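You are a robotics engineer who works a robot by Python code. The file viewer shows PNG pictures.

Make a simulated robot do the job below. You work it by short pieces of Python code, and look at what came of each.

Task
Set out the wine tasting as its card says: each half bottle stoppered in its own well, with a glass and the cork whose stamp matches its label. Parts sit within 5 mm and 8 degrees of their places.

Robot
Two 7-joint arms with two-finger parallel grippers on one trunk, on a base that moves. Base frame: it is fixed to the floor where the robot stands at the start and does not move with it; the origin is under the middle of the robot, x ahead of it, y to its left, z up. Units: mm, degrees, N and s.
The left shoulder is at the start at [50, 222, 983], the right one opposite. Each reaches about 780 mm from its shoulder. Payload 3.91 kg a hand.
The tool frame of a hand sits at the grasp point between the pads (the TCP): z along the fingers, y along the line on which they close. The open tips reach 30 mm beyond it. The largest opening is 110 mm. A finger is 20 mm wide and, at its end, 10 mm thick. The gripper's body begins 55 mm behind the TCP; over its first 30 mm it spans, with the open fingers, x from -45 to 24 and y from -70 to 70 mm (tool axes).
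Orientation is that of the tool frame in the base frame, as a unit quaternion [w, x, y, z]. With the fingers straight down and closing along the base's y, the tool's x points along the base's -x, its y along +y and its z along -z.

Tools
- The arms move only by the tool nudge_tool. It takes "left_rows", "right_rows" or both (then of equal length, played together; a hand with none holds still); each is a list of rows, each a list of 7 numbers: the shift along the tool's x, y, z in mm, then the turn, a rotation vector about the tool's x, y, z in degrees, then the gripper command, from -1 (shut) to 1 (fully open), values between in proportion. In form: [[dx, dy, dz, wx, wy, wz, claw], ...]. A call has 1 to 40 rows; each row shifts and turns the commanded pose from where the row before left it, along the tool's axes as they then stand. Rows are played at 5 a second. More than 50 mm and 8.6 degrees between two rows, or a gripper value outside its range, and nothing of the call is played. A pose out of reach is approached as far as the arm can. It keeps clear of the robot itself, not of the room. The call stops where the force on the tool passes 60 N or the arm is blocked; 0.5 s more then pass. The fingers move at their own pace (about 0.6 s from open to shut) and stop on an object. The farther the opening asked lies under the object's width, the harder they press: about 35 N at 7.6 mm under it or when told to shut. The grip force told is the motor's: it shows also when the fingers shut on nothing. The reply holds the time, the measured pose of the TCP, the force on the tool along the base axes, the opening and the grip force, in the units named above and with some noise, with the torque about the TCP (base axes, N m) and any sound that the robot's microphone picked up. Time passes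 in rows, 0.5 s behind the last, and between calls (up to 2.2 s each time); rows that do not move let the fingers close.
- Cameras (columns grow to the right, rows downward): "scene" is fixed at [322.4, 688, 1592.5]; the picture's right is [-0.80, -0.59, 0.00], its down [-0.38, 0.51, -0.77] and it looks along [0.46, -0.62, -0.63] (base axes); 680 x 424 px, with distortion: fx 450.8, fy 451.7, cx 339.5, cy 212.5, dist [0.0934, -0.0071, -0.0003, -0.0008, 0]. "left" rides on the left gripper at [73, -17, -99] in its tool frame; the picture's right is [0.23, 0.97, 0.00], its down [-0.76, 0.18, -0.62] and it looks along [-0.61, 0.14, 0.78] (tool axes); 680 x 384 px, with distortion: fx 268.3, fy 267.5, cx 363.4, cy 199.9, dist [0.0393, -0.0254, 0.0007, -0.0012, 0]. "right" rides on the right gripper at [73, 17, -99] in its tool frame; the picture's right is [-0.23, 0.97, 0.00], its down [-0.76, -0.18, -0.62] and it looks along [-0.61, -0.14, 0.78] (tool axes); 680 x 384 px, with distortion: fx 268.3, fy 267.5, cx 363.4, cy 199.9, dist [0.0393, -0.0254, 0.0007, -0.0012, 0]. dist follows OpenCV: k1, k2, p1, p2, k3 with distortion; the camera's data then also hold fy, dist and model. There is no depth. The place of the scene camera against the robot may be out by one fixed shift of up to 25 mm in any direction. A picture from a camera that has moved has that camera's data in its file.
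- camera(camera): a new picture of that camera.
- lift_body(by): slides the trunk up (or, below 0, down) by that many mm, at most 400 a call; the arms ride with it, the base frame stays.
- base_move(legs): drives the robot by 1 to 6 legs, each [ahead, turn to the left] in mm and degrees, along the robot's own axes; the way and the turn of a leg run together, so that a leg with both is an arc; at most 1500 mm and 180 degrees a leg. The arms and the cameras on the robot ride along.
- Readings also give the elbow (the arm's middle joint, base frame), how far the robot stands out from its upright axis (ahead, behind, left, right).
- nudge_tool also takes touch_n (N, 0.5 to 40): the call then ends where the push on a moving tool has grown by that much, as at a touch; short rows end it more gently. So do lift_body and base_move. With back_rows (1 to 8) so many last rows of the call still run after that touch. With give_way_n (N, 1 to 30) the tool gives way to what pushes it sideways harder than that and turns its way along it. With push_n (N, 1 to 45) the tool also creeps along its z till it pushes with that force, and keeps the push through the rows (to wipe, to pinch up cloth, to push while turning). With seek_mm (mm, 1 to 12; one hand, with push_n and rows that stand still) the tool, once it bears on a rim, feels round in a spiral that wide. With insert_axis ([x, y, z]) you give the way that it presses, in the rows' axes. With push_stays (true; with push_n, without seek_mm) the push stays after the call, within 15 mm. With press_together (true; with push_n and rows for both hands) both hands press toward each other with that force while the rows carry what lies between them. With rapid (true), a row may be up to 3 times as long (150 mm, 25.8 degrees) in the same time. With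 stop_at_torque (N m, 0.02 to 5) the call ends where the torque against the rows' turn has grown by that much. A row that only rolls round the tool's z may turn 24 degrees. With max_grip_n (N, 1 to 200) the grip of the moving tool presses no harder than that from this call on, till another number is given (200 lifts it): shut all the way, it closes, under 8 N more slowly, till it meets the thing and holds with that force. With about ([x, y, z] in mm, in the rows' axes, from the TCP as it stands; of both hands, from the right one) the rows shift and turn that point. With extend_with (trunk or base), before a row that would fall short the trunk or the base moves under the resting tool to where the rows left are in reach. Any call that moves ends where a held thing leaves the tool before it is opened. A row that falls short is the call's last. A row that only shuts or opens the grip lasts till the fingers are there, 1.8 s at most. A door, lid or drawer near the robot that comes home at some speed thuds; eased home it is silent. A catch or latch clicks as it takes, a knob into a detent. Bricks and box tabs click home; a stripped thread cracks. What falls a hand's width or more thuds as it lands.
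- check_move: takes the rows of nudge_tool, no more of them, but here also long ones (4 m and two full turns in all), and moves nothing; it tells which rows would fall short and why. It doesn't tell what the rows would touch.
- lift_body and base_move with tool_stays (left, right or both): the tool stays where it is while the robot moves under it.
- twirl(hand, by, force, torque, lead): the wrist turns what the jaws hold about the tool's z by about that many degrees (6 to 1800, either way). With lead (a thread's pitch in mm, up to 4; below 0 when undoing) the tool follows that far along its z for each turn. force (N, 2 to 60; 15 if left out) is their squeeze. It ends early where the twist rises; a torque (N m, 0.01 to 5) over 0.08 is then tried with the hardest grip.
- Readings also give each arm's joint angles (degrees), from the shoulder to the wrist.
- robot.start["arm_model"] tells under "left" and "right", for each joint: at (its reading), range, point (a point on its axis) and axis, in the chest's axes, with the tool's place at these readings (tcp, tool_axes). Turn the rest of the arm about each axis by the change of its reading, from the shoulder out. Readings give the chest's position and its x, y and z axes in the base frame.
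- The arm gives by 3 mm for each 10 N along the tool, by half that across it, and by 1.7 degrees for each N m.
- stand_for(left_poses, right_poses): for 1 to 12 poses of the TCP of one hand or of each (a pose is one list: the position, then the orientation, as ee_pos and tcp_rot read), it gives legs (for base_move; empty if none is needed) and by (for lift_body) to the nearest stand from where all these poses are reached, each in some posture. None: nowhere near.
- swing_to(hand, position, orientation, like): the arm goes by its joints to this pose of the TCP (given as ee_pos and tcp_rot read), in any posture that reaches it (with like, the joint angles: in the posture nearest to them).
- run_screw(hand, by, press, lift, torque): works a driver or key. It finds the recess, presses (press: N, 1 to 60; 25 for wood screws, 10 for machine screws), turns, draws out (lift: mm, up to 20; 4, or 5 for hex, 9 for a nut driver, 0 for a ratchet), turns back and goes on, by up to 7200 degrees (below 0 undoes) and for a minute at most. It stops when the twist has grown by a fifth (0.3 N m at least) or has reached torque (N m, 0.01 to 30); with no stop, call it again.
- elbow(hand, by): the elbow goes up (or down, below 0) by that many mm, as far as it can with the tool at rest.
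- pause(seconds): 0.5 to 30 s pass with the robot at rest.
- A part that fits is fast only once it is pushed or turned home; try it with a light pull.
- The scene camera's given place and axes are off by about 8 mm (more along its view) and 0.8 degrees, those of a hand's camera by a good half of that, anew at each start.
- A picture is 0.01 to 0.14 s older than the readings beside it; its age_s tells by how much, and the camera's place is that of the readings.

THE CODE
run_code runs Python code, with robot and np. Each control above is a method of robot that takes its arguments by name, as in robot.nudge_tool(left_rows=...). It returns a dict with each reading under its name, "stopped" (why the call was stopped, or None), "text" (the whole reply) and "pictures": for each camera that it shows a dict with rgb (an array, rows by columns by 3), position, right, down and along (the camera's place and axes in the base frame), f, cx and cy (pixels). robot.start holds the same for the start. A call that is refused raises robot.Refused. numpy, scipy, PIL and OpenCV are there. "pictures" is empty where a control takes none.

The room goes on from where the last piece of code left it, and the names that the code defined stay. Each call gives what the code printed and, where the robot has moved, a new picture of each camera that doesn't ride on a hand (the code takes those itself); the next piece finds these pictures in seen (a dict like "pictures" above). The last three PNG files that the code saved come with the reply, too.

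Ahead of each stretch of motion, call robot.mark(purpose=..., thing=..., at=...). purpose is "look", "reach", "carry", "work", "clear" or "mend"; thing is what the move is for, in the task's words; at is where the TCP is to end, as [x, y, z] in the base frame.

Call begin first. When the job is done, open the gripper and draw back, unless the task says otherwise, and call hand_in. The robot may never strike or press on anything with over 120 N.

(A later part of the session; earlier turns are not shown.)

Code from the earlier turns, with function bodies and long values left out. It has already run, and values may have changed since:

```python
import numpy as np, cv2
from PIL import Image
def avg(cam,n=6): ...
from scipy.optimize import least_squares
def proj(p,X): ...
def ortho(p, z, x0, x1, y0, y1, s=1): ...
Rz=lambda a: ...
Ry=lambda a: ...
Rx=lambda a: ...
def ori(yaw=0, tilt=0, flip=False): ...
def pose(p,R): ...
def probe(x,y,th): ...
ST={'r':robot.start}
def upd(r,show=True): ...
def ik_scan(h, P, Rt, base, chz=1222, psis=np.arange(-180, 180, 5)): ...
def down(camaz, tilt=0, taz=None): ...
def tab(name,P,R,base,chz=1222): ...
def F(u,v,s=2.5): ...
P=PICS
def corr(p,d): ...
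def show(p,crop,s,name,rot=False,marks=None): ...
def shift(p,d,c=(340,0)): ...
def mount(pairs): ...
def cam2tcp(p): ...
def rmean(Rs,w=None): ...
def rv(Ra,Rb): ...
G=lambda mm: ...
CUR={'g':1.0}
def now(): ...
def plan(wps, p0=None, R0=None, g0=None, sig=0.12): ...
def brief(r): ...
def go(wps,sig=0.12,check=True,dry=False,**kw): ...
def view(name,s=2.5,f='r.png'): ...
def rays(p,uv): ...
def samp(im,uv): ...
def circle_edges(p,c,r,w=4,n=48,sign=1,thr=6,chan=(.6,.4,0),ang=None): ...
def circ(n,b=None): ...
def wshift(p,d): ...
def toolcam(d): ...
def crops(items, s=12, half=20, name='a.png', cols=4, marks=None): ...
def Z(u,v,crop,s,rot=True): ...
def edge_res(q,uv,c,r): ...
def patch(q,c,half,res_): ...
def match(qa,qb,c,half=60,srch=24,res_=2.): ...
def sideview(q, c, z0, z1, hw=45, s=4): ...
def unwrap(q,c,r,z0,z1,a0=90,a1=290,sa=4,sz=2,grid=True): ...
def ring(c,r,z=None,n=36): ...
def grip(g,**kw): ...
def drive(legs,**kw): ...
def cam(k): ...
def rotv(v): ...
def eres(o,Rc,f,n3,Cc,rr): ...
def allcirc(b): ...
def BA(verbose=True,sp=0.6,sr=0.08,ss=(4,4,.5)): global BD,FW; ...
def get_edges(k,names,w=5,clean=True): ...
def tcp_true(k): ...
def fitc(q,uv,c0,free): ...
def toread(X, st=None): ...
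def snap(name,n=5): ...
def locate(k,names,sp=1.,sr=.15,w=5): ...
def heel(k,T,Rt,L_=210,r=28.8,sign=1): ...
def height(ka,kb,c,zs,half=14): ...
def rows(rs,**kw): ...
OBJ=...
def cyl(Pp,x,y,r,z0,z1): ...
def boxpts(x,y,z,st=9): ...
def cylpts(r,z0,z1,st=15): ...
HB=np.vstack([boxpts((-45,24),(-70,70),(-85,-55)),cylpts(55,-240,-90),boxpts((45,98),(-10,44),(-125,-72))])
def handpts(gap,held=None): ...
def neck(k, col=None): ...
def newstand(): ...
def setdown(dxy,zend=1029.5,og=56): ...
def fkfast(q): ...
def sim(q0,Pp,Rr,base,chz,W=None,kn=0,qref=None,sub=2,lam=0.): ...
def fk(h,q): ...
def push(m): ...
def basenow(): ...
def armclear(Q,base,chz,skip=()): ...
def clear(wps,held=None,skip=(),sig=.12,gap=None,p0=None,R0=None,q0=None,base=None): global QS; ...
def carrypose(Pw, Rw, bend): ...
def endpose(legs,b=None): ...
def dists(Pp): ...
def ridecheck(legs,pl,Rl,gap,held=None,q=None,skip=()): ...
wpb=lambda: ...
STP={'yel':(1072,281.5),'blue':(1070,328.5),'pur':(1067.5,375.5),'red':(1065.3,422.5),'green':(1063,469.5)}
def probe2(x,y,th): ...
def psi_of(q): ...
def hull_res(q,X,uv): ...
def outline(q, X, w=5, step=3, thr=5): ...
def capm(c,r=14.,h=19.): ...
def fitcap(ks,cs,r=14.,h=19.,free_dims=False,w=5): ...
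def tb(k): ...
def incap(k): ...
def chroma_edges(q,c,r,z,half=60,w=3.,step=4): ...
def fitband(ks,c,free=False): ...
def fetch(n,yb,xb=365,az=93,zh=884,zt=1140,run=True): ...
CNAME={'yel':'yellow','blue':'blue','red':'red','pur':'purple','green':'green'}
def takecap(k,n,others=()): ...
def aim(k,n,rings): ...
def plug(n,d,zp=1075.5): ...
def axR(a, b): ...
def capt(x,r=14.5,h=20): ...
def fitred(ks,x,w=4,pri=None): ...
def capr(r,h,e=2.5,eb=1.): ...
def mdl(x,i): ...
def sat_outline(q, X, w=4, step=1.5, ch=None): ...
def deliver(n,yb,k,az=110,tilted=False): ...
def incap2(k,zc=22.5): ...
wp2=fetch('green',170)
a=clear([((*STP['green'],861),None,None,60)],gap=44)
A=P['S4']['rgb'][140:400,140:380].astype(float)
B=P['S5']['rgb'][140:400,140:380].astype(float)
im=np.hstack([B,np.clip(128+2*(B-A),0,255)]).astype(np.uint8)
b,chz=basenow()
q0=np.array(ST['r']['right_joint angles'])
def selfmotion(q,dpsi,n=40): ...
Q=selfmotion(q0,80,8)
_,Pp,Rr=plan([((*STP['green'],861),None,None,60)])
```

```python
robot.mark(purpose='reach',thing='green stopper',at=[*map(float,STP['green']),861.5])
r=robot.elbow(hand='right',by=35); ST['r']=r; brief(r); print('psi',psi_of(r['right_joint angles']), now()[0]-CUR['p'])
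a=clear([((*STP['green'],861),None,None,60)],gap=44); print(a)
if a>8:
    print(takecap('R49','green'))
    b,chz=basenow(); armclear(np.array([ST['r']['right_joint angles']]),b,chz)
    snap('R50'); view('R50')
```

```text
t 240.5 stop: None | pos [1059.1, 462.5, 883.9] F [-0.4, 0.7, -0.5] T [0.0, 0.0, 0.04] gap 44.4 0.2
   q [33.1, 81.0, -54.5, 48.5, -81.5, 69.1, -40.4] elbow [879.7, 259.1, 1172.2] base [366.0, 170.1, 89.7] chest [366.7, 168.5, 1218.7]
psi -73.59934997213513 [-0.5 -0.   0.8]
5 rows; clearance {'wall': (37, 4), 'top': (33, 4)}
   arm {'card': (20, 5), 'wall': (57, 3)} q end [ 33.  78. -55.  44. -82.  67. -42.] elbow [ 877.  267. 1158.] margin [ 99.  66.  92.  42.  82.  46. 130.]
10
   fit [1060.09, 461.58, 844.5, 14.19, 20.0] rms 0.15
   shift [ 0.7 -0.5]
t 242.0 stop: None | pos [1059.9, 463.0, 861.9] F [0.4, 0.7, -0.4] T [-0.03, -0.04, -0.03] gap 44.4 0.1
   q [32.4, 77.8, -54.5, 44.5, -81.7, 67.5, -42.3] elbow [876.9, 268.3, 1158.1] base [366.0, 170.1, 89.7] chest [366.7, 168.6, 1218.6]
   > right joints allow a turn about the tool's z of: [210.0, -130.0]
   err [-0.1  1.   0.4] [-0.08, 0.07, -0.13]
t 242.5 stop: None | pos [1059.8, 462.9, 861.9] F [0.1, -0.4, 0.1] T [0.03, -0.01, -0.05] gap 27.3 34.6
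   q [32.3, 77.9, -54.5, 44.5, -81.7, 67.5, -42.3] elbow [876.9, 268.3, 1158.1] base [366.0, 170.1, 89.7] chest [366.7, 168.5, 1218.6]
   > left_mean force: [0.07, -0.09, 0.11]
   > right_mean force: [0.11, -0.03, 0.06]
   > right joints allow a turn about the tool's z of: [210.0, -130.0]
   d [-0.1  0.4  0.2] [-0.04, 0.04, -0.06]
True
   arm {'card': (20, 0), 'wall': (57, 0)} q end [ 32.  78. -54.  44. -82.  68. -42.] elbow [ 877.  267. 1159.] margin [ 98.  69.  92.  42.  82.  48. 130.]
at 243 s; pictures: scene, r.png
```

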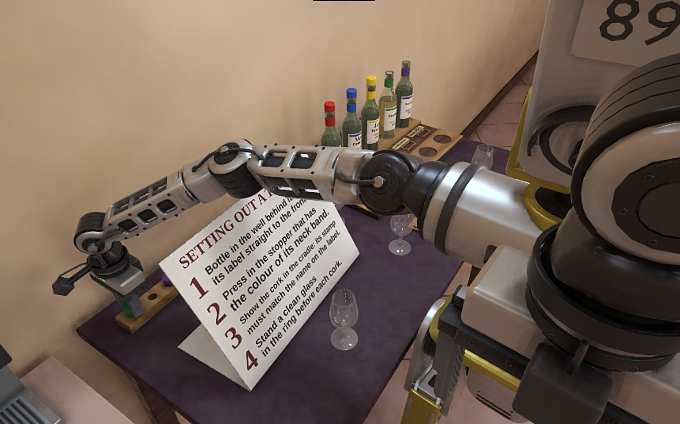

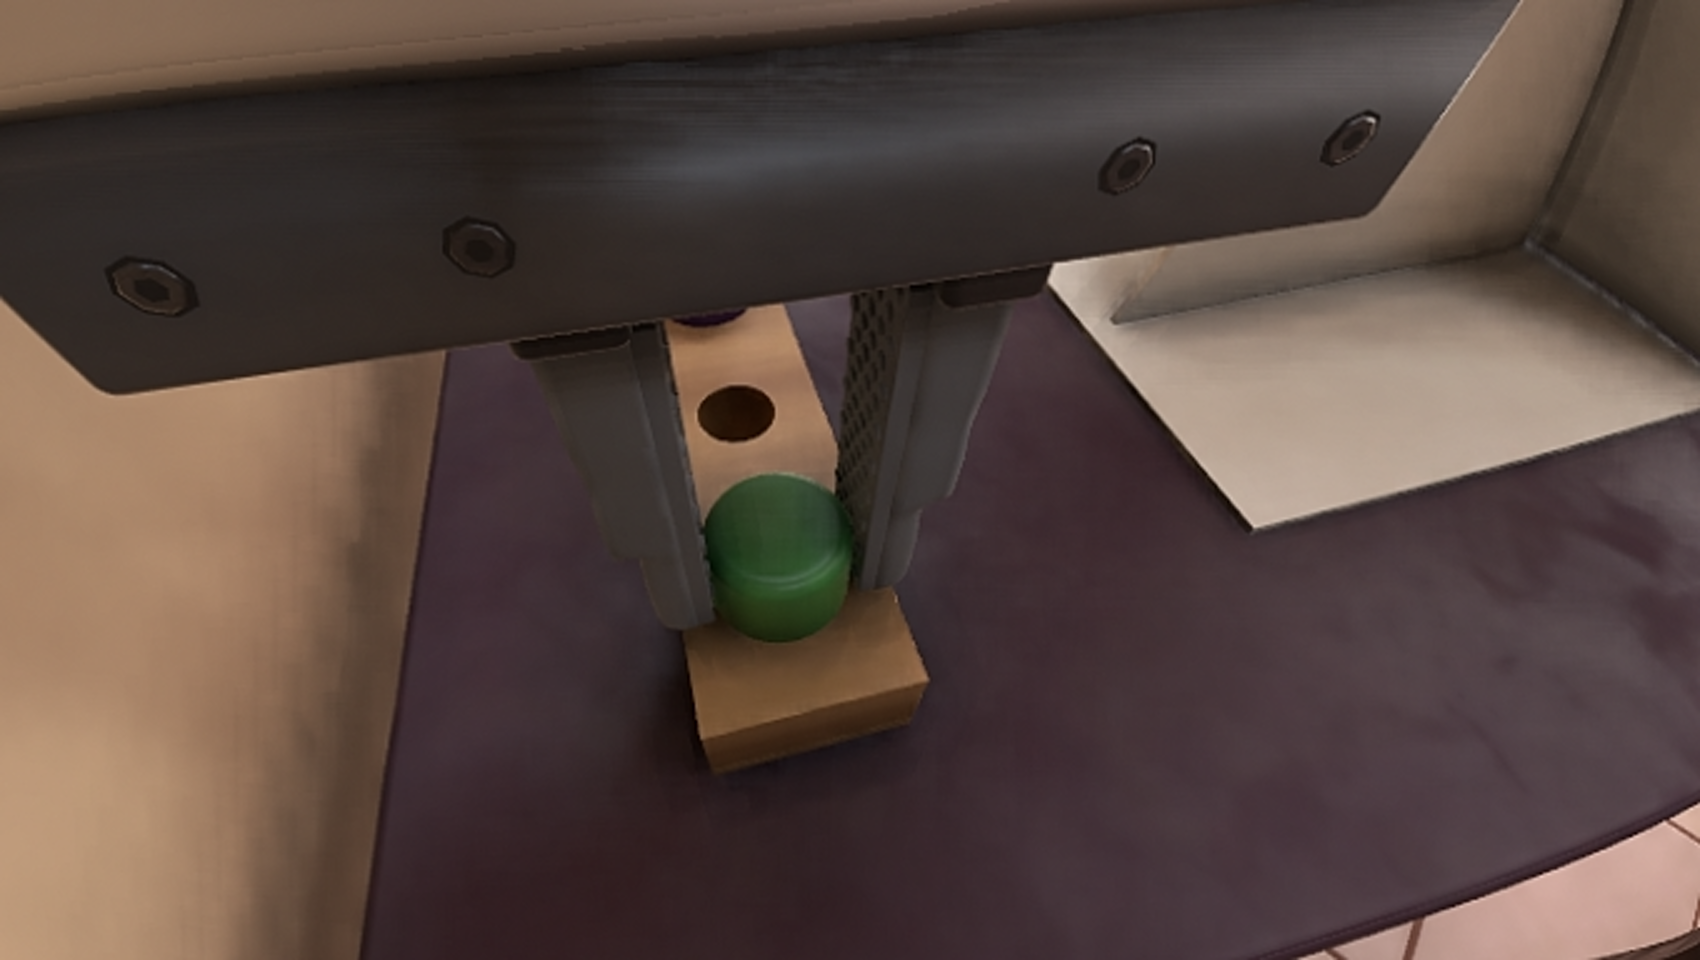

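```python
p=CUR['p']
for dy in (50,110,160):
    wp1=[((p[0],p[1],p[2]+32),None,None,60),((p[0],p[1]-dy*.3,1020),None,None,170),((p[0]-8,p[1]-dy,1140),None,None,170)]
    a=clear(wp1,'s',gap=28,sig=.14,skip=('top',)); q1=QS[-1]; print([round(psi_of(q)) for q in QS[::3]]); pl=np.array(wp1[-1][0]); Rl=CUR['R']
    b,chz=basenow(); legs=[[-280-b[1],0]]; be=endpose(legs); Rm=Rz(be[2]-b[2]); p1=Rm@(pl-[b[0],b[1],0])+[be[0],be[1],0]
    a2=ridecheck(legs,pl,Rl,28,'s',q1)
    wp2=[((*OBJ['green'][1:3],1137),down(110),None,200)]
    a3=clear(wp2,'s',gap=28,sig=.14,p0=p1,R0=Rm@Rl,q0=q1,base=(be,chz)); print(psi_of(QS[-1]))
    w3=[(np.array([*OBJ['green'][1:3],1137])+[b[0]-be[0],b[1]-be[1],0],down(110),None,200),(np.array([*OBJ['green'][1:3],1075])+[b[0]-be[0],b[1]-be[1],0],down(110),None,200)]
    print(robot.check_move(right_rows=(plan(wp1+w3,sig=.14)[0])[:40])['text'])
```

```text
13 rows; clearance {'wall': (37, 3)}
   arm {'card': (20, 0), 'wall': (57, 5)} q end [ 40. 105. -35.  65. -82. 100. -37.] elbow [ 880.  187. 1278.] margin [ 98.  42.  92.  42.  81.  15. 130.]
[-74, -74, -75, -82, -89]
   ride {}
14 rows; clearance {'yel': (12, 10), 'blue': (12, 6), 'red': (13, 5), 'green': (31, 11)}
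   arm {} q end [  77.  153.  -80.   66.  -81.   98. -106.] elbow [ 738. -481. 1281.] margin [93. -6. 67. 61. 82. 15. 66.]
-86.96641025222813
right hand would fall short: row 23, 25 (row 23: joint 2, 6 at its end (1 is at the shoulder); short by 20.0 mm and 1.0 degrees; another posture of the arm reaches the last pose; with extend_with the robot looks for a place from which the rows are in reach)
14 rows; clearance {'wall': (37, 3)}
   arm {'card': (20, 0), 'wall': (57, 5)} q end [ 40. 119. -52.  73. -67.  89. -42.] elbow [ 857.  140. 1327.] margin [ 98.  28.  92.  42.  82.  26. 130.]
[-74, -74, -72, -71, -70]
   ride {}
13 rows; clearance {'yel': (12, 9), 'blue': (12, 6), 'red': (13, 3), 'green': (31, 10)}
   arm {} q end [  74.  153.  -82.   66.  -77.   96. -106.] elbow [ 736. -479. 1292.] margin [96. -6. 64. 61. 87. 19. 66.]
-82.4779647605264
right hand would fall short: row 22, 23 (row 22: joint 2, 6 at its end (1 is at the shoulder); short by 11.0 mm and 0.0 degrees; another posture of the arm reaches the last pose; with extend_with the robot looks for a place from which the rows are in reach)
15 rows; clearance {'wall': (37, 3)}
   arm {'card': (20, 0), 'wall': (57, 4)} q end [ 41. 127. -62.  77. -60.  84. -49.] elbow [ 836.  112. 1350.] margin [ 98.  20.  85.  42.  82.  31. 123.]
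[-74, -74, -69, -65, -62, -63]
   ride {'red': 19}
12 rows; clearance {'yel': (12, 8), 'blue': (13, 5), 'red': (14, 2), 'green': (31, 9)}
   arm {} q end [  71.  154.  -86.   66.  -73.   93. -107.] elbow [ 735. -475. 1305.] margin [99. -7. 61. 62. 91. 22. 65.]
-77.12441609807584
right hand would fall short: row 22, 25 (row 22: joint 2, 6 at its end (1 is at the shoulder); short by 11.0 mm and 0.0 degrees; another posture of the arm reaches the last pose; with extend_with the robot looks for a place from which the rows are in reach)
at 243 s; pictures: scene
```

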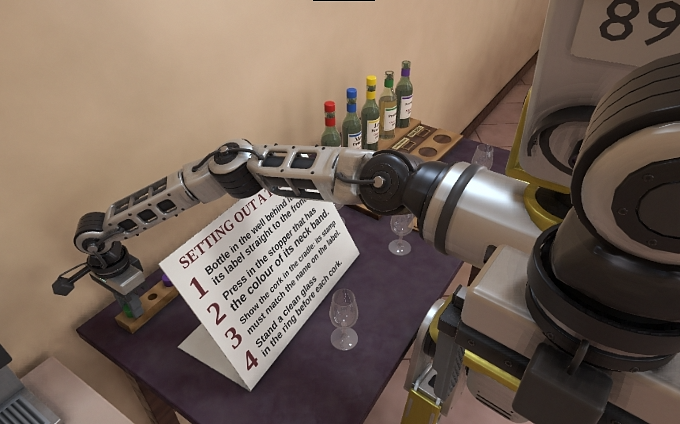

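```python
def deliver(n,yb,k,az=110,dy=130,zc=1152,xb=None,turn=0,run=True):
    p=CUR['p']
    wp1=[((p[0],p[1],p[2]+32),None,None,60),((p[0],p[1]-dy*.3,1020),None,None,170),((p[0]-8,p[1]-dy,zc),None,None,170)]
    a=clear(wp1,'s',gap=28,sig=.14,skip=('top',)); q1=QS[-1]; pl=np.array(wp1[-1][0]); Rl=CUR['R']
    b,chz=basenow(); legs=[[yb-b[1],turn]]; be=endpose(legs); Rm=Rz(be[2]-b[2]); p1=Rm@(pl-[b[0],b[1],0])+[be[0],be[1],0]
    a2=ridecheck(legs,pl,Rl,28,'s',q1); print('   end',np.round(be),'hand',p1)
    w=np.array([*OBJ[n][1:3],1137.]); wp2=[(w+[0,30,13],down(az),None,200),(w,None,None,120)]
    a3=clear(wp2,'s',gap=28,sig=.14,p0=p1,R0=Rm@Rl,q0=q1,base=(be,chz))
    c=robot.check_move(right_rows=(plan(wp1,sig=.14)[0]+plan(wp2+[(w-[0,0,62],None,None,200)],sig=.14,p0=p1,R0=Rm@Rl)[0])[:40])['text']; print(c)
    if not run: return
    assert min(a,a2,a3)>6 and c=='every row is in reach'
    robot.mark(purpose='carry',thing=CNAME[n]+' stopper',at=[*map(float,OBJ[n][1:3]),1081])
    r=go(wp1,sig=.14); assert not r['stopped']
    if abs(legs[0][0])>20: drive(legs); newstand()
    go(wp2,sig=.14); snap(k); view(k)
deliver('green',-360,'R51')
```

```text
15 rows; clearance {'wall': (37, 3)}
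   arm {'card': (20, 0), 'wall': (57, 5)} q end [ 40. 123. -54.  73. -64.  89. -45.] elbow [ 848.  129. 1339.] margin [ 98.  24.  92.  42.  82.  26. 127.]
   ride {'red': 26}
   end [ 363. -360.   90.] hand [1048.8 -196.  1152. ]
11 rows; clearance {'yel': (24, 6), 'blue': (25, 3), 'red': (26, 0), 'green': (31, 10)}
   arm {} q end [ 73. 151. -79.  78. -76.  95. -92.] elbow [ 745. -551. 1296.] margin [97. -4. 67. 61. 88. 20. 80.]
every row is in reach
t 245.9 stop: None | pos [1052.4, 333.4, 1152.4] F [1.1, 0.2, 0.1] T [-0.02, -0.01, 0.01] gap 27.4 34.8
   q [44.8, 120.8, -53.3, 73.0, -68.4, 92.2, -43.8] elbow [851.4, 124.3, 1324.5] base [366.0, 170.1, 89.7] chest [364.8, 167.8, 1217.2]
   > right joints allow a turn about the tool's z of: [280.0, -130.0]
   err [0.3 0.8 1. ] [0.02, 0.05, -0.06]
t 248.8 stop: None | pos [1048.9, -196.1, 1151.4] F [-0.3, 1.1, 0.0] T [0.03, 0.02, 0.01] gap 27.4 35.2
   q [44.9, 120.8, -53.4, 73.1, -68.4, 92.1, -43.8] elbow [845.1, -400.5, 1322.9] base [360.3, -358.7, 89.7] chest [361.5, -356.2, 1215.8]
   now [1049.  -195.8 1152.2] camaz 93.1 z [0.0028, 0.0043, -1.0]
t 251.5 stop: None | pos [1020.9, -475.3, 1137.8] F [-0.7, -0.5, 0.5] T [-0.01, 0.0, 0.05] gap 27.4 35.5
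   q [88.4, 146.8, -68.4, 77.3, -93.6, 110.6, -90.5] elbow [758.8, -544.9, 1226.1] base [360.9, -354.8, 89.6] chest [361.4, -354.8, 1213.2]
   > right joints allow a turn about the tool's z of: [260.0, -80.0]
   err [-0.8  3.3  1.1] [0.01, -0.21, -0.02]
at 251 s; pictures: scene, r.png
```

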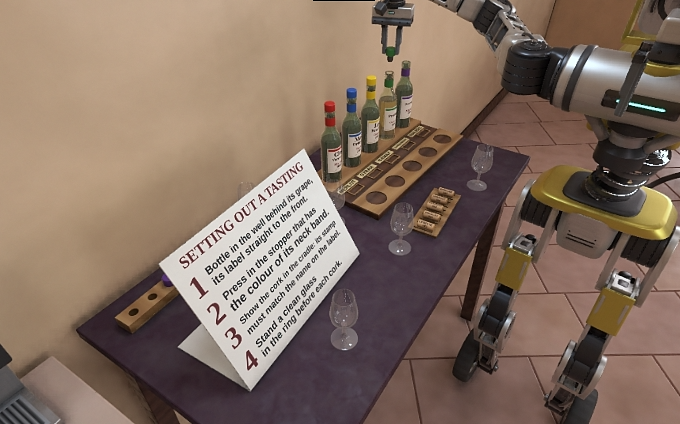

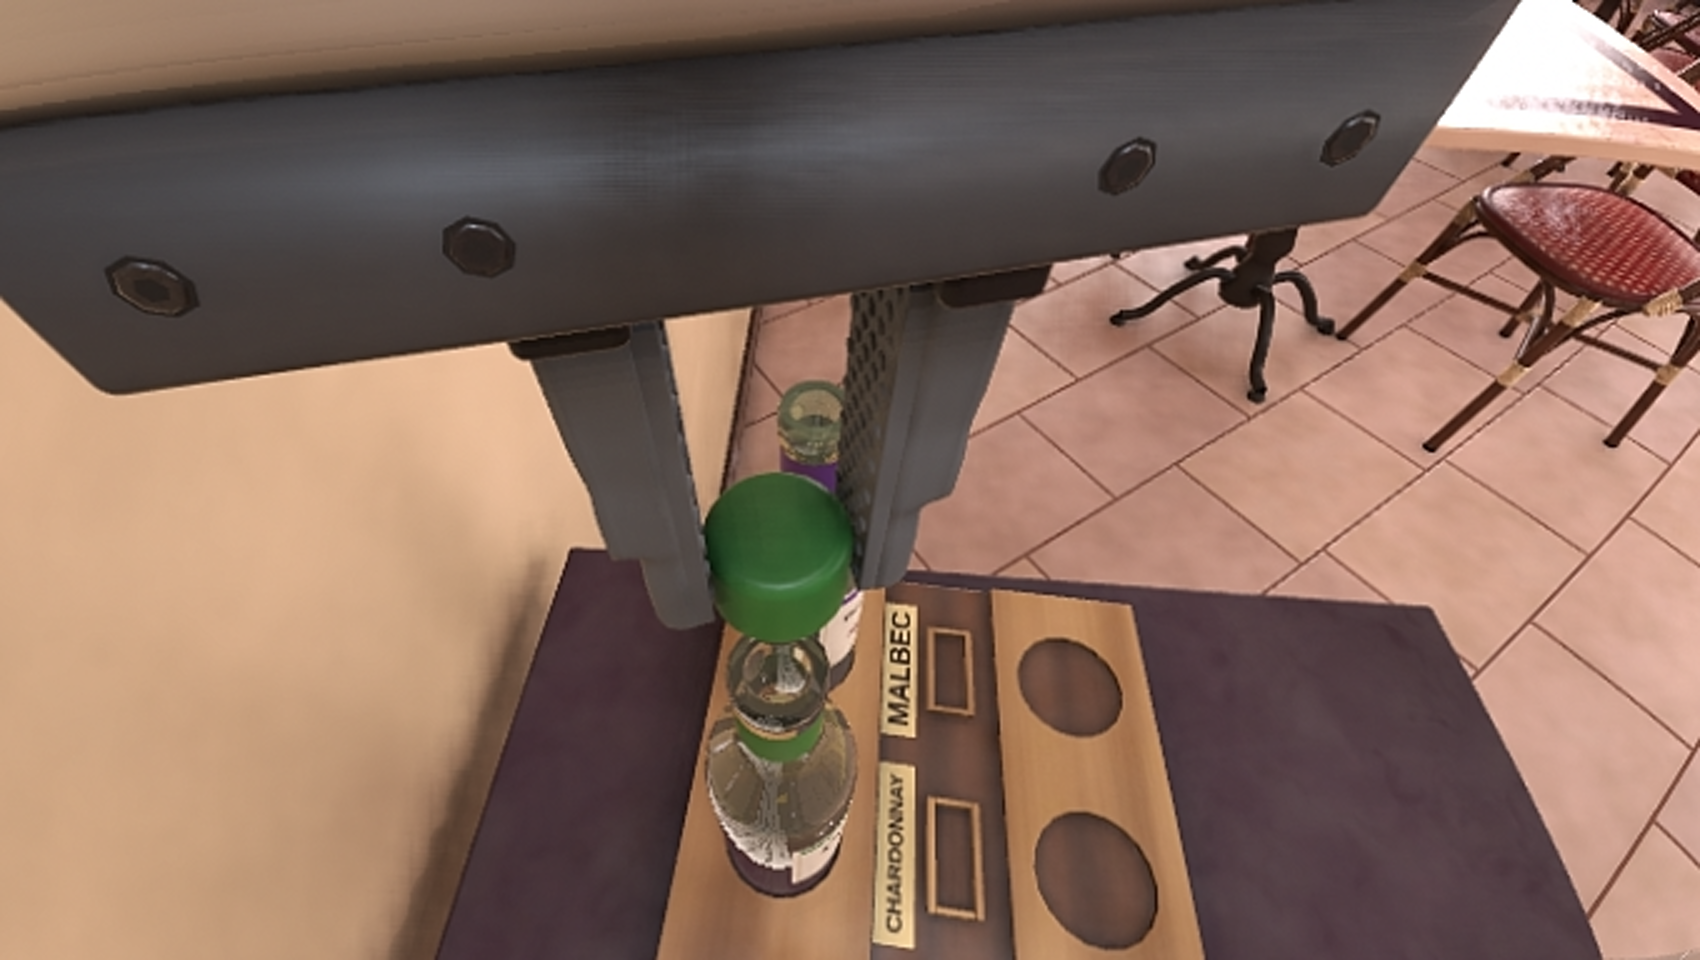

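```python
d=aim('R51','green','r4 r5'); incap2('R51')
p=CUR['p']+[d[0],d[1],0]
wp=[((p[0],p[1],CUR['p'][2]-14),None,None,60),((p[0],p[1],1075),None,None,60)]
clear(wp,gap=28,skip=('green',)); go(wp,dry=True); print(CUR['p'],now()[0])
```

```text
R51 r4 41 off [-0.61, -1.08]; R51 r5 48 off [-0.86, -1.32]; 
   dp [0.04, 0.27, -0.43, 0.11, -0.04, 0.05] rms 0.13
   band [1022.38, -480.09, 1004.12, 1028.17, 14.0] rms 0.12 [29, 31]
   cap in tool [-1.15, -0.56, 18.19] rms 0.38
   mouth [1022.4 -480.1] plug [1021.1 -477.9] d [ 1.3 -2.1]
R51 [1.59, -0.15, -23.34, 2.65] rms 0.35
8 rows; clearance {}
   arm {} q end [ 89. 150. -81.  80. -91.  99. -90.] elbow [ 748. -556. 1220.] margin [81. -3. 66. 64. 70.  4. 81.]
8 rows: every row is in reach
[1021.5 -478.1 1137.6] [1021.1 -476.4 1138.1]
at 251 s; pictures: scene, a.png
```

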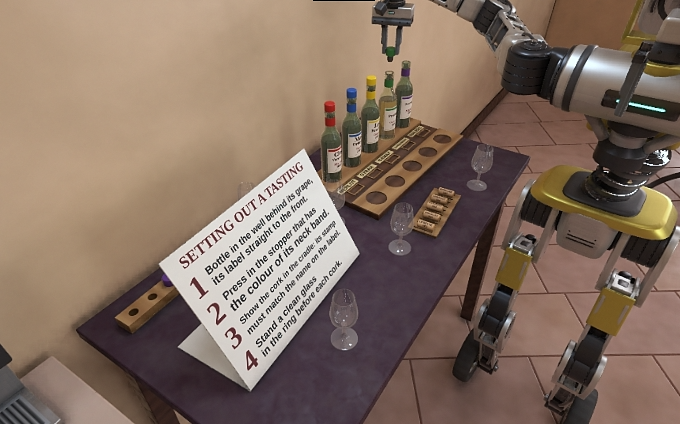

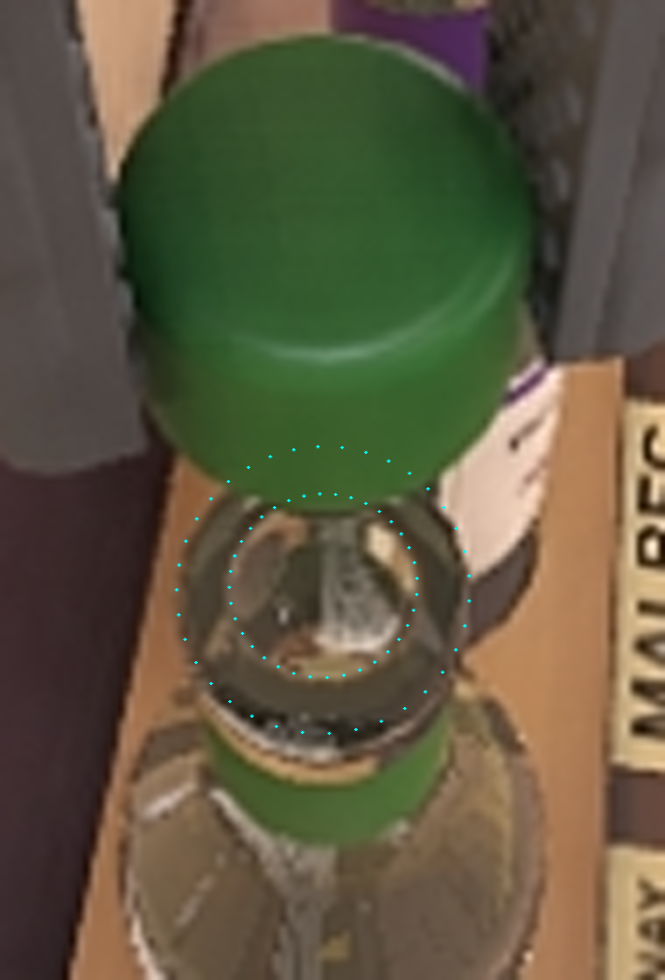

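```python
m0=now()[0]; p=CUR['p']+[d[0],d[1],0]
robot.mark(purpose='work',thing='green stopper',at=[float(p[0]),float(p[1]),1081])
go([((p[0],p[1],CUR['p'][2]-14),None,None,60),((p[0],p[1],1110),None,None,60)])
snap('R52'); T,Rt=locate('R52','r4 r5',w=4); ax=T+Rt@[0.3,-.3,T[2]-1045.5]; d2=np.array(OBJ['green'][1:3])-ax[:2]; print('rest',d2,'moved',now()[0]-m0)
def press(n,d=(0,0),zp=1075.5):
    p=CUR['p']+[d[0],d[1],0]
    r=go([((p[0],p[1],p[2]-4),None,None,18),((p[0],p[1],zp),None,None,18)],touch_n=16,sig=.06); snapd='snap' in r['text']; f=r['right_ft_force'][2]
    if r['stopped'] or not snapd or f<4: print('CHECK'); return False
    up=(f+3)/1.83
    r=rows([[0,0,-up/2,0,0,0,-1],[0,0,-up/2,0,0,0,-1],[0,0,0,0,0,0,-1],[0,0,0,0,0,0,-1]])
    ok=r['right_mean force'][2]<-1.2; print('holds' if ok else 'CHECK pull'); 
    if ok: OBJ[n][0]='B'
    return ok
if np.hypot(*d2)<2.5: print(press('green',d2*.8))
snap('R53'); view('R53')
```

```text
t 253.4 stop: None | pos [1021.4, -481.5, 1110.1] F [0.6, 0.0, 0.7] T [-0.04, 0.02, 0.03] gap 27.4 35.3
   q [94.5, 146.9, -70.3, 78.6, -98.7, 110.9, -91.2] elbow [760.6, -549.0, 1200.4] base [360.9, -354.8, 89.6] chest [361.3, -354.0, 1213.2]
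   > right joints allow a turn about the tool's z of: [260.0, -80.0]
   err [-0.9 -0.5  0.6] [-0.01, -0.13, 0.05]
R52 r4 39 off [-0.6, -0.75]; R52 r5 48 off [-0.81, -0.73]; 
   dp [0.07, 0.33, -0.13, 0.06, -0.05, 0.06] rms 0.14
rest [0.5 0.1] moved [  0.7  -4.3 -27.5]
t 256.4 stop: stopped in row 11 (right hand): the force on the tool changed by as much as was asked; the commanded pose now lies on the row's line, as far along as the tool got | pos [1023.0, -479.3, 1082.5] F [-0.5, 1.0, 3.2] T [0.17, 0.06, -0.03] gap 27.4 34.8
   q [102.4, 146.4, -71.3, 79.4, -105.9, 112.7, -92.5] elbow [761.1, -541.7, 1163.6] base [360.9, -354.8, 89.6] chest [360.4, -354.9, 1210.8]
   > right joints allow a turn about the tool's z of: [260.0, -80.0]
   > heard: snap
   > stopped in row 11 (right hand): the force on the tool changed by as much as was asked; the commanded pose now lies on the row's line, as far along as the tool got
   err [0.7 1.3 6.7] [-0.02, 0.25, 0.01]
CHECK
False
at 256 s; pictures: scene, r.png
```

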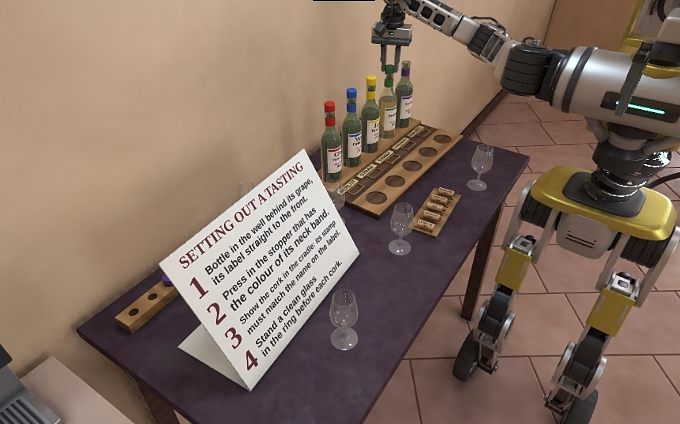

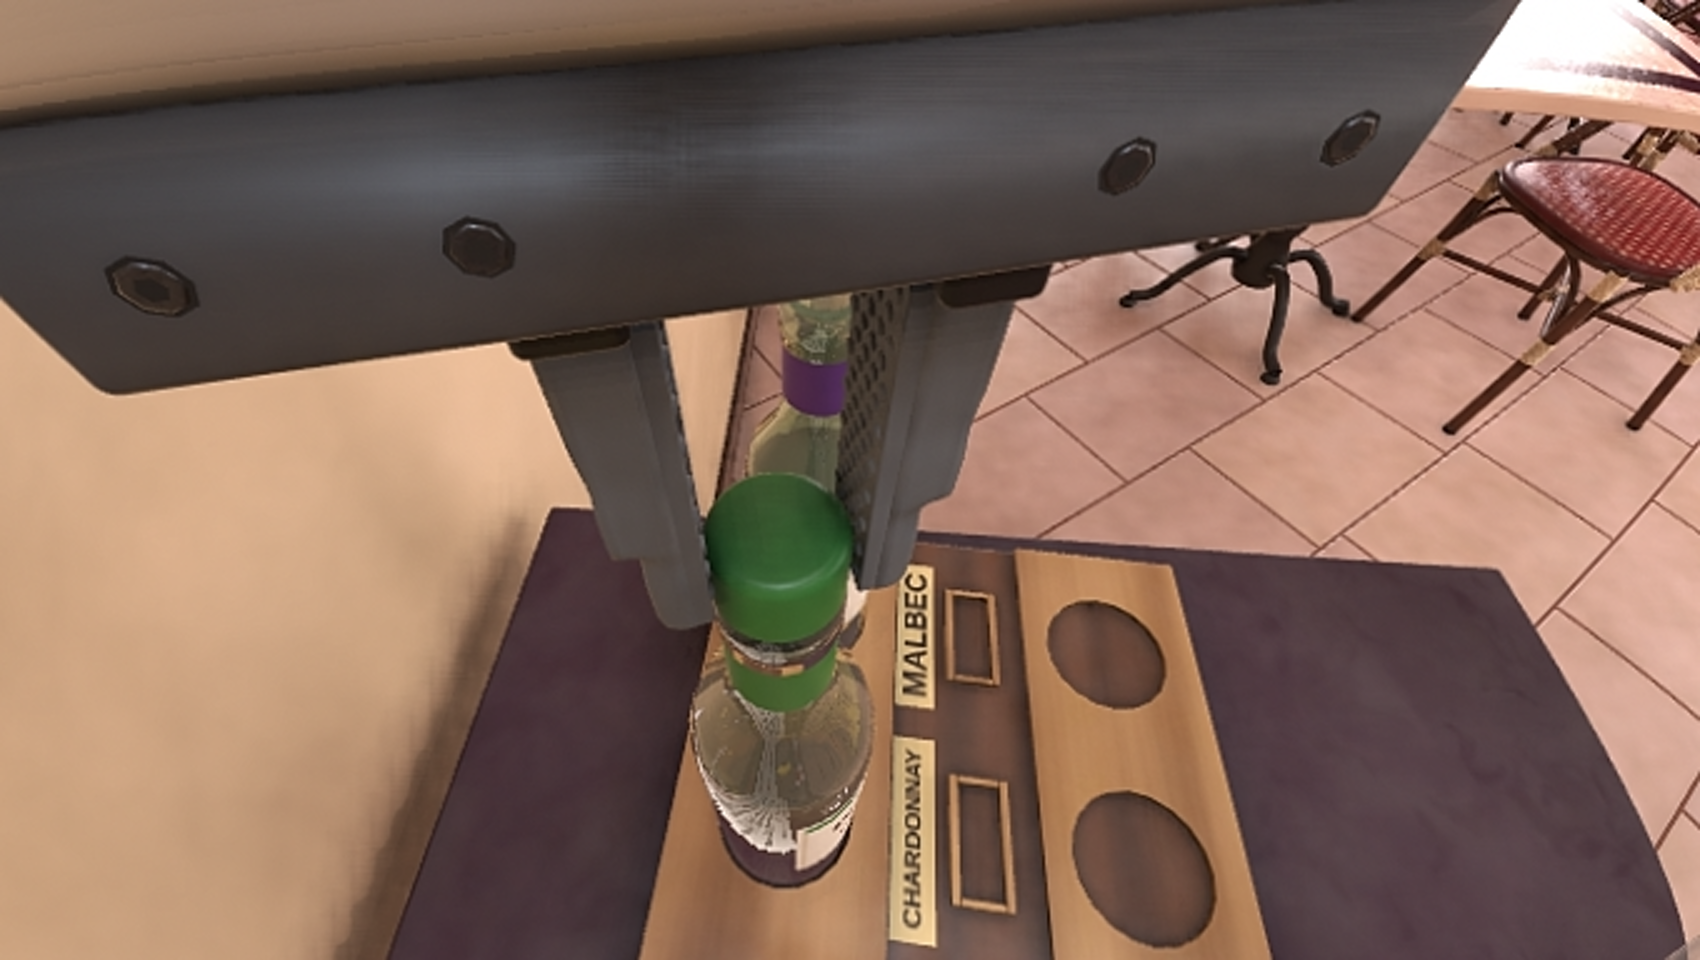

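```python
up=3.2
r=rows([[0,0,-up/2,0,0,0,-1],[0,0,-up/2,0,0,0,-1],[0,0,0,0,0,0,-1],[0,0,0,0,0,0,-1]])
print(r['right_mean force'])
```

```text
t 257.2 stop: None | pos [1024.8, -480.0, 1082.7] F [-0.9, 0.0, -4.9] T [0.08, 0.0, -0.02] gap 27.4 34.8
   q [102.2, 146.4, -71.2, 79.2, -105.8, 112.7, -92.6] elbow [761.9, -543.5, 1168.4] base [360.9, -354.8, 89.6] chest [362.3, -353.7, 1210.5]
   > left_mean force: [0.13, 0.23, -0.19]
   > right_mean force: [0.28, 0.36, -4.6]
   > right joints allow a turn about the tool's z of: [260.0, -80.0]
[0.28, 0.36, -4.6]
at 257 s; pictures: scene
```

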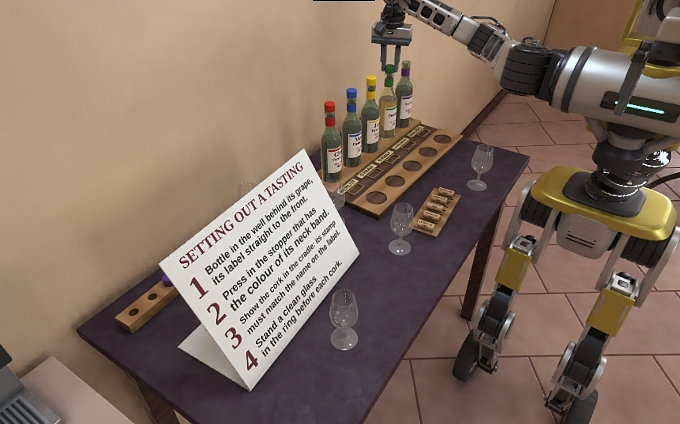

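```python
OBJ['green'][0]='B'
def scan(P_,R_,base,chz=1217,psis=np.arange(-120,61,15)):
    for psi,q,E,m in ik_scan('right',P_,R_,base,chz,psis): print('  ',psi,q.round().tolist(),E.round(),round(m))
for yb in (170,140):
    print('yb',yb); scan([*STP['pur'],861],down(93),(365,yb,90)); print(' carry'); scan([*STP['pur'],1140],down(93),(365,yb,90))
print('w5'); scan([1021,-580,1137],down(110),(362,-365,90))
SKIP='green'; fetch('pur',160,run=False)
```

```text
98.0, -41.0, 59.0, 139.0, -47.0, 124.0] [ 884.  244. 1237.] 25
   -30 [-20.0, 98.0, -41.0, 59.0, -41.0, 47.0, -56.0] [ 884.  244. 1237.] 46
   -15 [-44.0, 104.0, -31.0, 59.0, 159.0, -43.0, 115.0] [ 879.  274. 1249.] 5
   -15 [-44.0, 104.0, -31.0, 59.0, -21.0, 43.0, -65.0] [ 879.  274. 1249.] 22
   0 [-57.0, 110.0, -32.0, 59.0, 0.0, 41.0, -76.0] [ 870.  306. 1254.] 9
   15 [113.0, 64.0, 145.0, 59.0, -159.0, -43.0, 93.0] [ 859.  338. 1249.] 2
   15 [113.0, 64.0, 145.0, 59.0, 21.0, 43.0, -87.0] [ 859.  338. 1249.] 2
   30 [104.0, 58.0, 140.0, 59.0, -139.0, -47.0, 84.0] [ 847.  366. 1237.] 7
   30 [104.0, 58.0, 140.0, 59.0, 41.0, 47.0, -96.0] [ 847.  366. 1237.] 7
   45 [95.0, 53.0, 134.0, 59.0, -122.0, -52.0, 77.0] [ 833.  389. 1218.] 13
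   45 [95.0, 53.0, 134.0, 59.0, 58.0, 52.0, -103.0] [ 833.  389. 1218.] 13
   60 [86.0, 48.0, 127.0, 59.0, -107.0, -59.0, 74.0] [ 819.  406. 1193.] 20
   60 [86.0, 48.0, 127.0, 59.0, 73.0, 59.0, -106.0] [ 819.  406. 1193.] 20
 carry
   -105 [78.0, 104.0, -59.0, 65.0, 85.0, -109.0, 138.0] [ 880.  166. 1239.] 6
   -105 [78.0, 104.0, -59.0, 65.0, -95.0, 109.0, -42.0] [ 880.  166. 1239.] 6
   -90 [55.0, 109.0, -50.0, 65.0, 97.0, -101.0, 138.0] [ 874.  159. 1275.] 14
   -90 [55.0, 109.0, -50.0, 65.0, -83.0, 101.0, -42.0] [ 874.  159. 1275.] 14
   -75 [39.0, 114.0, -48.0, 65.0, 109.0, -93.0, 136.0] [ 864.  162. 1310.] 22
   -75 [39.0, 114.0, -48.0, 65.0, -71.0, 93.0, -44.0] [ 864.  162. 1310.] 22
   -60 [26.0, 120.0, -49.0, 65.0, 122.0, -85.0, 132.0] [ 853.  173. 1344.] 27
   -60 [26.0, 120.0, -49.0, 65.0, -58.0, 85.0, -48.0] [ 853.  173. 1344.] 27
   -45 [15.0, 125.0, -52.0, 65.0, 135.0, -79.0, 127.0] [ 840.  193. 1372.] 22
   -45 [15.0, 125.0, -52.0, 65.0, -45.0, 79.0, -53.0] [ 840.  193. 1372.] 22
   -30 [4.0, 130.0, -56.0, 65.0, 149.0, -74.0, 121.0] [ 827.  219. 1394.] 15
   -30 [4.0, 130.0, -56.0, 65.0, -31.0, 74.0, -59.0] [ 827.  219. 1394.] 17
   -15 [-6.0, 134.0, -61.0, 65.0, -16.0, 71.0, -67.0] [ 814.  251. 1408.] 13
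   0 [164.0, 43.0, 113.0, 65.0, 0.0, 69.0, -76.0] [ 803.  286. 1413.] 6
   0 [-16.0, 137.0, -67.0, 65.0, 0.0, 69.0, -76.0] [ 803.  286. 1413.] 10
   15 [154.0, 40.0, 107.0, 65.0, 16.0, 71.0, -85.0] [ 793.  321. 1408.] 16
   15 [-26.0, 140.0, -73.0, 65.0, 16.0, 71.0, -85.0] [ 793.  321. 1408.] 7
   30 [144.0, 38.0, 101.0, 65.0, -149.0, -74.0, 87.0] [ 786.  354. 1394.] 15
   30 [144.0, 38.0, 101.0, 65.0, 31.0, 74.0, -93.0] [ 786.  354. 1394.] 26
   30 [-36.0, 142.0, -79.0, 65.0, -149.0, -74.0, 87.0] [ 786.  354. 1394.] 5
   30 [-36.0, 142.0, -79.0, 65.0, 31.0, 74.0, -93.0] [ 786.  354. 1394.] 5
   45 [134.0, 37.0, 94.0, 65.0, -135.0, -79.0, 81.0] [ 782.  384. 1372.] 29
   45 [134.0, 37.0, 94.0, 65.0, 45.0, 79.0, -99.0] [ 782.  384. 1372.] 36
   45 [-46.0, 143.0, -86.0, 65.0, -135.0, -79.0, 81.0] [ 782.  384. 1372.] 4
   45 [-46.0, 143.0, -86.0, 65.0, 45.0, 79.0, -99.0] [ 782.  384. 1372.] 4
   60 [124.0, 37.0, 87.0, 65.0, -122.0, -85.0, 75.0] [ 782.  407. 1344.] 30
   60 [124.0, 37.0, 87.0, 65.0, 58.0, 85.0, -105.0] [ 782.  407. 1344.] 30
   60 [-56.0, 143.0, -93.0, 65.0, -122.0, -85.0, 75.0] [ 782.  407. 1344.] 4
   60 [-56.0, 143.0, -93.0, 65.0, 58.0, 85.0, -105.0] [ 782.  407. 1344.] 4
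yb 140
   -120 [-12.0, 60.0, 33.0, 55.0, 56.0, -87.0, 131.0] [ 850.  178. 1076.] 28
   -120 [-12.0, 60.0, 33.0, 55.0, -124.0, 87.0, -49.0] [ 850.  178. 1076.] 28
   -105 [-19.0, 66.0, 26.0, 55.0, 68.0, -81.0, 135.0] [ 862.  170. 1103.] 34
   -105 [-19.0, 66.0, 26.0, 55.0, -112.0, 81.0, -45.0] [ 862.  170. 1103.] 34
   -90 [-26.0, 72.0, 19.0, 55.0, 81.0, -74.0, 136.0] [ 872.  169. 1132.] 36
   -90 [-26.0, 72.0, 19.0, 55.0, -99.0, 74.0, -44.0] [ 872.  169. 1132.] 40
   -75 [-34.0, 79.0, 13.0, 55.0, 94.0, -67.0, 137.0] [ 880.  176. 1161.] 32
   -75 [-34.0, 79.0, 13.0, 55.0, -86.0, 67.0, -43.0] [ 880.  176. 1161.] 32
   -60 [-43.0, 85.0, 9.0, 55.0, 108.0, -60.0, 135.0] [ 884.  190. 1188.] 23
   -60 [-43.0, 85.0, 9.0, 55.0, -72.0, 60.0, -45.0] [ 884.  190. 1188.] 23
   -45 [-37.0, 92.0, -11.0, 55.0, 124.0, -54.0, 131.0] [ 885.  211. 1212.] 29
   -45 [-37.0, 92.0, -11.0, 55.0, -56.0, 54.0, -49.0] [ 885.  211. 1212.] 29
   -30 [-50.0, 99.0, -11.0, 55.0, 141.0, -49.0, 125.0] [ 882.  235. 1229.] 16
   -30 [-50.0, 99.0, -11.0, 55.0, -39.0, 49.0, -55.0] [ 882.  235. 1229.] 16
   -15 [-58.0, 106.0, -17.0, 55.0, 160.0, -45.0, 117.0] [ 875.  263. 1241.] 4
   -15 [-58.0, 106.0, -17.0, 55.0, -20.0, 45.0, -63.0] [ 875.  263. 1241.] 8
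   0 [-65.0, 112.0, -23.0, 55.0, 0.0, 44.0, -73.0] [ 866.  292. 1244.] 1
   30 [100.0, 56.0, 143.0, 55.0, -141.0, -49.0, 89.0] [ 841.  346. 1229.] 4
   30 [100.0, 56.0, 143.0, 55.0, 39.0, 49.0, -91.0] [ 841.  346. 1229.] 4
   45 [93.0, 51.0, 135.0, 55.0, -124.0, -54.0, 83.0] [ 827.  367. 1212.] 12
   45 [93.0, 51.0, 135.0, 55.0, 56.0, 54.0, -97.0] [ 827.  367. 1212.] 12
   60 [85.0, 46.0, 128.0, 55.0, -108.0, -60.0, 79.0] [ 814.  382. 1188.] 19
   60 [85.0, 46.0, 128.0, 55.0, 72.0, 60.0, -101.0] [ 814.  382. 1188.] 19
 carry
   -105 [69.0, 100.0, -50.0, 62.0, 84.0, -108.0, 139.0] [ 883.  162. 1241.] 7
   -105 [69.0, 100.0, -50.0, 62.0, -96.0, 108.0, -41.0] [ 883.  162. 1241.] 7
   -90 [44.0, 105.0, -39.0, 62.0, 97.0, -101.0, 139.0] [ 878.  156. 1275.] 14
   -90 [44.0, 105.0, -39.0, 62.0, -83.0, 101.0, -41.0] [ 878.  156. 1275.] 14
   -75 [29.0, 111.0, -38.0, 62.0, 109.0, -93.0, 137.0] [ 869.  157. 1308.] 22
   -75 [29.0, 111.0, -38.0, 62.0, -71.0, 93.0, -43.0] [ 869.  157. 1308.] 22
   -60 [18.0, 117.0, -40.0, 62.0, 122.0, -86.0, 134.0] [ 858.  167. 1339.] 29
   -60 [18.0, 117.0, -40.0, 62.0, -58.0, 86.0, -46.0] [ 858.  167. 1339.] 29
   -45 [7.0, 123.0, -44.0, 62.0, 135.0, -80.0, 129.0] [ 845.  185. 1366.] 24
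   -45 [7.0, 123.0, -44.0, 62.0, -45.0, 80.0, -51.0] [ 845.  185. 1366.] 24
   -30 [-2.0, 128.0, -49.0, 62.0, 150.0, -75.0, 123.0] [ 832.  209. 1387.] 14
   -30 [-2.0, 128.0, -49.0, 62.0, -30.0, 75.0, -57.0] [ 832.  209. 1387.] 19
   -15 [169.0, 48.0, 125.0, 62.0, -15.0, 72.0, -65.0] [ 818.  238. 1400.] 1
   -15 [-11.0, 132.0, -55.0, 62.0, -15.0, 72.0, -65.0] [ 818.  238. 1400.] 15
   0 [160.0, 44.0, 118.0, 62.0, 0.0, 71.0, -73.0] [ 805.  270. 1404.] 10
   0 [-20.0, 136.0, -62.0, 62.0, 0.0, 71.0, -73.0] [ 805.  270. 1404.] 11
   15 [150.0, 40.0, 112.0, 62.0, 15.0, 72.0, -81.0] [ 794.  303. 1400.] 20
   15 [-30.0, 140.0, -68.0, 62.0, 15.0, 72.0, -81.0] [ 794.  303. 1400.] 7
   30 [141.0, 38.0, 105.0, 62.0, -150.0, -75.0, 92.0] [ 786.  334. 1387.] 14
   30 [141.0, 38.0, 105.0, 62.0, 30.0, 75.0, -88.0] [ 786.  334. 1387.] 29
   30 [-39.0, 142.0, -75.0, 62.0, -150.0, -75.0, 92.0] [ 786.  334. 1387.] 5
   30 [-39.0, 142.0, -75.0, 62.0, 30.0, 75.0, -88.0] [ 786.  334. 1387.] 5
   45 [132.0, 37.0, 97.0, 62.0, -135.0, -80.0, 85.0] [ 781.  361. 1366.] 29
   45 [132.0, 37.0, 97.0, 62.0, 45.0, 80.0, -95.0] [ 781.  361. 1366.] 35
   45 [-48.0, 143.0, -83.0, 62.0, -135.0, -80.0, 85.0] [ 781.  361. 1366.] 4
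   45 [-48.0, 143.0, -83.0, 62.0, 45.0, 80.0, -95.0] [ 781.  361. 1366.] 4
   60 [122.0, 36.0, 90.0, 62.0, -122.0, -86.0, 80.0] [ 779.  383. 1339.] 29
   60 [122.0, 36.0, 90.0, 62.0, 58.0, 86.0, -100.0] [ 779.  383. 1339.] 29
   60 [-58.0, 144.0, -90.0, 62.0, -122.0, -86.0, 80.0] [ 779.  383. 1339.] 3
   60 [-58.0, 144.0, -90.0, 62.0, 58.0, 86.0, -100.0] [ 779.  383. 1339.] 3
w5
   -15 [37.0, 146.0, -123.0, 62.0, -15.0, 72.0, -133.0] [ 766. -466. 1399.] 1
   0 [29.0, 141.0, -132.0, 62.0, 0.0, 71.0, -141.0] [ 783. -436. 1404.] 6
   15 [22.0, 136.0, -140.0, 62.0, 15.0, 72.0, -149.0] [ 802. -407. 1399.] 7
14 rows; clearance {'yel': (33, 6), 'blue': (38, 8), 'red': (42, 11)}
   arm {} q end [ 56. 106. -46.  64. -87. 104. -42.] elbow [ 874. -359. 1261.] margin [68. -0. 74. 62. 58.  2. 79.]
   ride {'red': 44, 'wall': 35}
14 rows; clearance {'wall': (35, 13), 'top': (33, 13)}
   arm {'card': (46, 14), 'wall': (56, 14)} q end [ 52.  94. -97.  59. -61.  55. -48.] elbow [ 885.  207. 1210.] margin [113.  38.  50.  57.  77.  11. 124.]
   psi -94.53070546280917 -48.401991256026555 end [365. 160.  90.]
every row is in reach
at 257 s; pictures: scene
```

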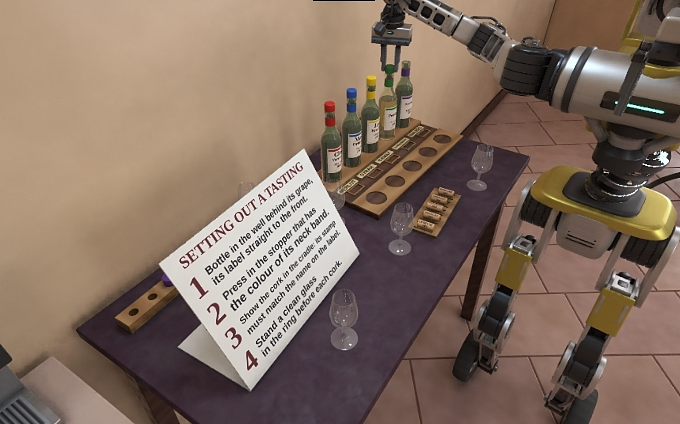

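```python
robot.mark(purpose='clear',thing='green stopper',at=[float(CUR['p'][0]),float(CUR['p'][1]),1125.])
grip(G(44)); SKIP='green'
n='pur'; yb=168; xb=364; az=93; zt=1140; zh=884
b,chz=basenow(); d_=yb-b[1]; want=np.degrees(np.arctan2(d_,xb-b[0])); t=float(np.clip(2*(want-b[2]),-4,4))
legs=[[d_,t]]; be=endpose(legs); tgt=np.array([*STP[n],zt]); pp,RR=carrypose(tgt,down(az),be); p=CUR['p']
wp1=[((p[0],p[1],p[2]+4),None,G(44),25),((p[0],p[1]+2,zt-15),None,None,120),(pp,RR,None,210)]
a=clear(wp1,sig=.14,skip=(SKIP,)); print(be,pp); go(wp1,sig=.14,dry=True)
if a>8:
    robot.mark(purpose='reach',thing='purple stopper',at=[*map(float,STP[n]),861.5])
    go(wp1,sig=.14); q=ST['r']['right_joint angles']; print('psi',psi_of(q))
    Q=selfmotion(np.array(q),-12-psi_of(q),6); b,chz=basenow(); armclear(Q,b,chz)
    up=(fk('right',Q[-1])[2][3]-fk('right',Q[0])[2][3])[2]; print('up',up)
```

```text
t 258.2 stop: None | pos [1024.7, -479.9, 1082.7] F [-0.1, 0.0, -0.2] T [-0.01, -0.02, -0.01] gap 44.3 0.0
   q [102.2, 146.4, -71.3, 79.2, -105.8, 112.6, -92.6] elbow [761.9, -543.5, 1168.4] base [360.9, -354.8, 89.6] chest [361.8, -353.7, 1210.6]
   > left_mean force: [-0.17, 0.07, -0.43]
   > right_mean force: [-0.1, 0.35, -0.2]
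   > right joints allow a turn about the tool's z of: [260.0, -80.0]
   d [-0.1  0.1  0. ] [-0.06, -0.06, -0.01]
13 rows; clearance {'yel': (33, 5), 'blue': (38, 8), 'red': (43, 10)}
   arm {} q end [ 58. 108. -49.  65. -86. 103. -42.] elbow [ 872. -366. 1261.] margin [68. -0. 74. 63. 58.  2. 79.]
(np.float64(363.9999645459812), np.float64(167.99159256289323), np.float64(90.1356044549752)) [1067.5 -164.6 1140. ]
13 rows: every row is in reach
t 261.4 stop: None | pos [1065.8, -163.4, 1140.2] F [0.9, -0.1, 0.7] T [0.03, 0.0, 0.02] gap 44.3 0.0
   q [55.3, 108.1, -47.5, 64.5, -84.7, 102.6, -42.2] elbow [869.3, -368.9, 1266.5] base [360.9, -354.8, 89.6] chest [361.8, -353.7, 1210.1]
   > right joints allow a turn about the tool's z of: [210.0, -130.0]
   err [-1.7  0.1  0.4] [-0.13, -0.06, -0.16]
psi -92.40759049166206
   arm {} q end [ -9. 135. -62.  65. -12.  71. -69.] elbow [ 808. -270. 1404.] margin [ 57.  12.  85.  62.  79.  12. 103.]
up 138.18834756098065
at 261 s; pictures: scene
```

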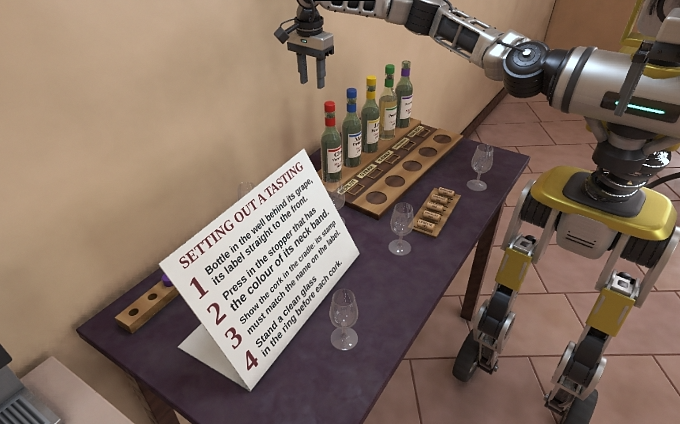

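```python
print(HB.min(0),HB.max(0)); 
for z0 in (-60,-80,-100,-120,-140,-160,-180):
    m=abs(HB[:,2]-z0)<=10
    if m.any(): print(z0,HB[m].min(0),HB[m].max(0))
for k in P:
    if k[0]=='R':
        q=cam(k); u=proj(q,[[705,-240,818]])[0]; dz=(np.array([705,-240,818])-q['position'])@q['along']
        if dz>0 and 0<u[0]<680 and 0<u[1]<384: print(k,u.round(),q['position'].round(),round(np.linalg.norm(np.array([705,-240,818])-q['position'])))
```

```text
(p, z, x0, x1, y0, y1, s=1)
[ -55.  -70. -240.] [ 98.  70. -55.]
-60 [-45. -70. -65.] [ 24.  70. -55.]
-80 [-55. -70. -90.] [ 98.  70. -72.]
-100 [ -55.   -55.  -103.8] [ 98.  55. -90.]
-120 [ -55.  -55. -125.] [  98.    55.  -114.4]
-140 [ -55.   -55.  -144.5] [  55.    55.  -130.9]
-160 [ -55.   -55.  -158.2] [  55.    55.  -158.2]
-180 [ -55.   -55.  -185.5] [  55.    55.  -171.8]
R0 [444. 235.] [ 265. -312. 1215.] 597
R1 [424. 173.] [ 266. -312. 1453.] 776
R2 [411.  37.] [ 601. -313. 1454.] 648
R17 [205. 238.] [ 582.  128. 1100.] 480
R21 [ 84. 236.] [ 570.  396. 1173.] 741
R22 [ 47. 271.] [ 560.  413. 1102.] 727
R23 [45. 14.] [ 999. -116. 1139.] 452
R24 [31. 18.] [ 998. -115. 1121.] 439
R29 [233. 285.] [1070.  356. 1225.] 809
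R43 [283. 315.] [1074.  476. 1233.] 906
R47 [131.  66.] [1013. -111. 1227.] 528
R48 [105.  78.] [1012. -110. 1173.] 487
R51 [342. 173.] [1011. -410. 1228.] 538
at 261 s; pictures: none, as the robot has not moved
```

```python
ims=[ortho(cam(k),818,640,770,-360,-120,3.2) for k in ['R2','R0','R48','R17']]
im=np.vstack([np.hstack(ims[:2]),np.hstack(ims[2:])]); Image.fromarray(im).save('a.png'); print(im.shape)
```

```text
(832, 1536, 3)
at 261 s; pictures: a.png
```

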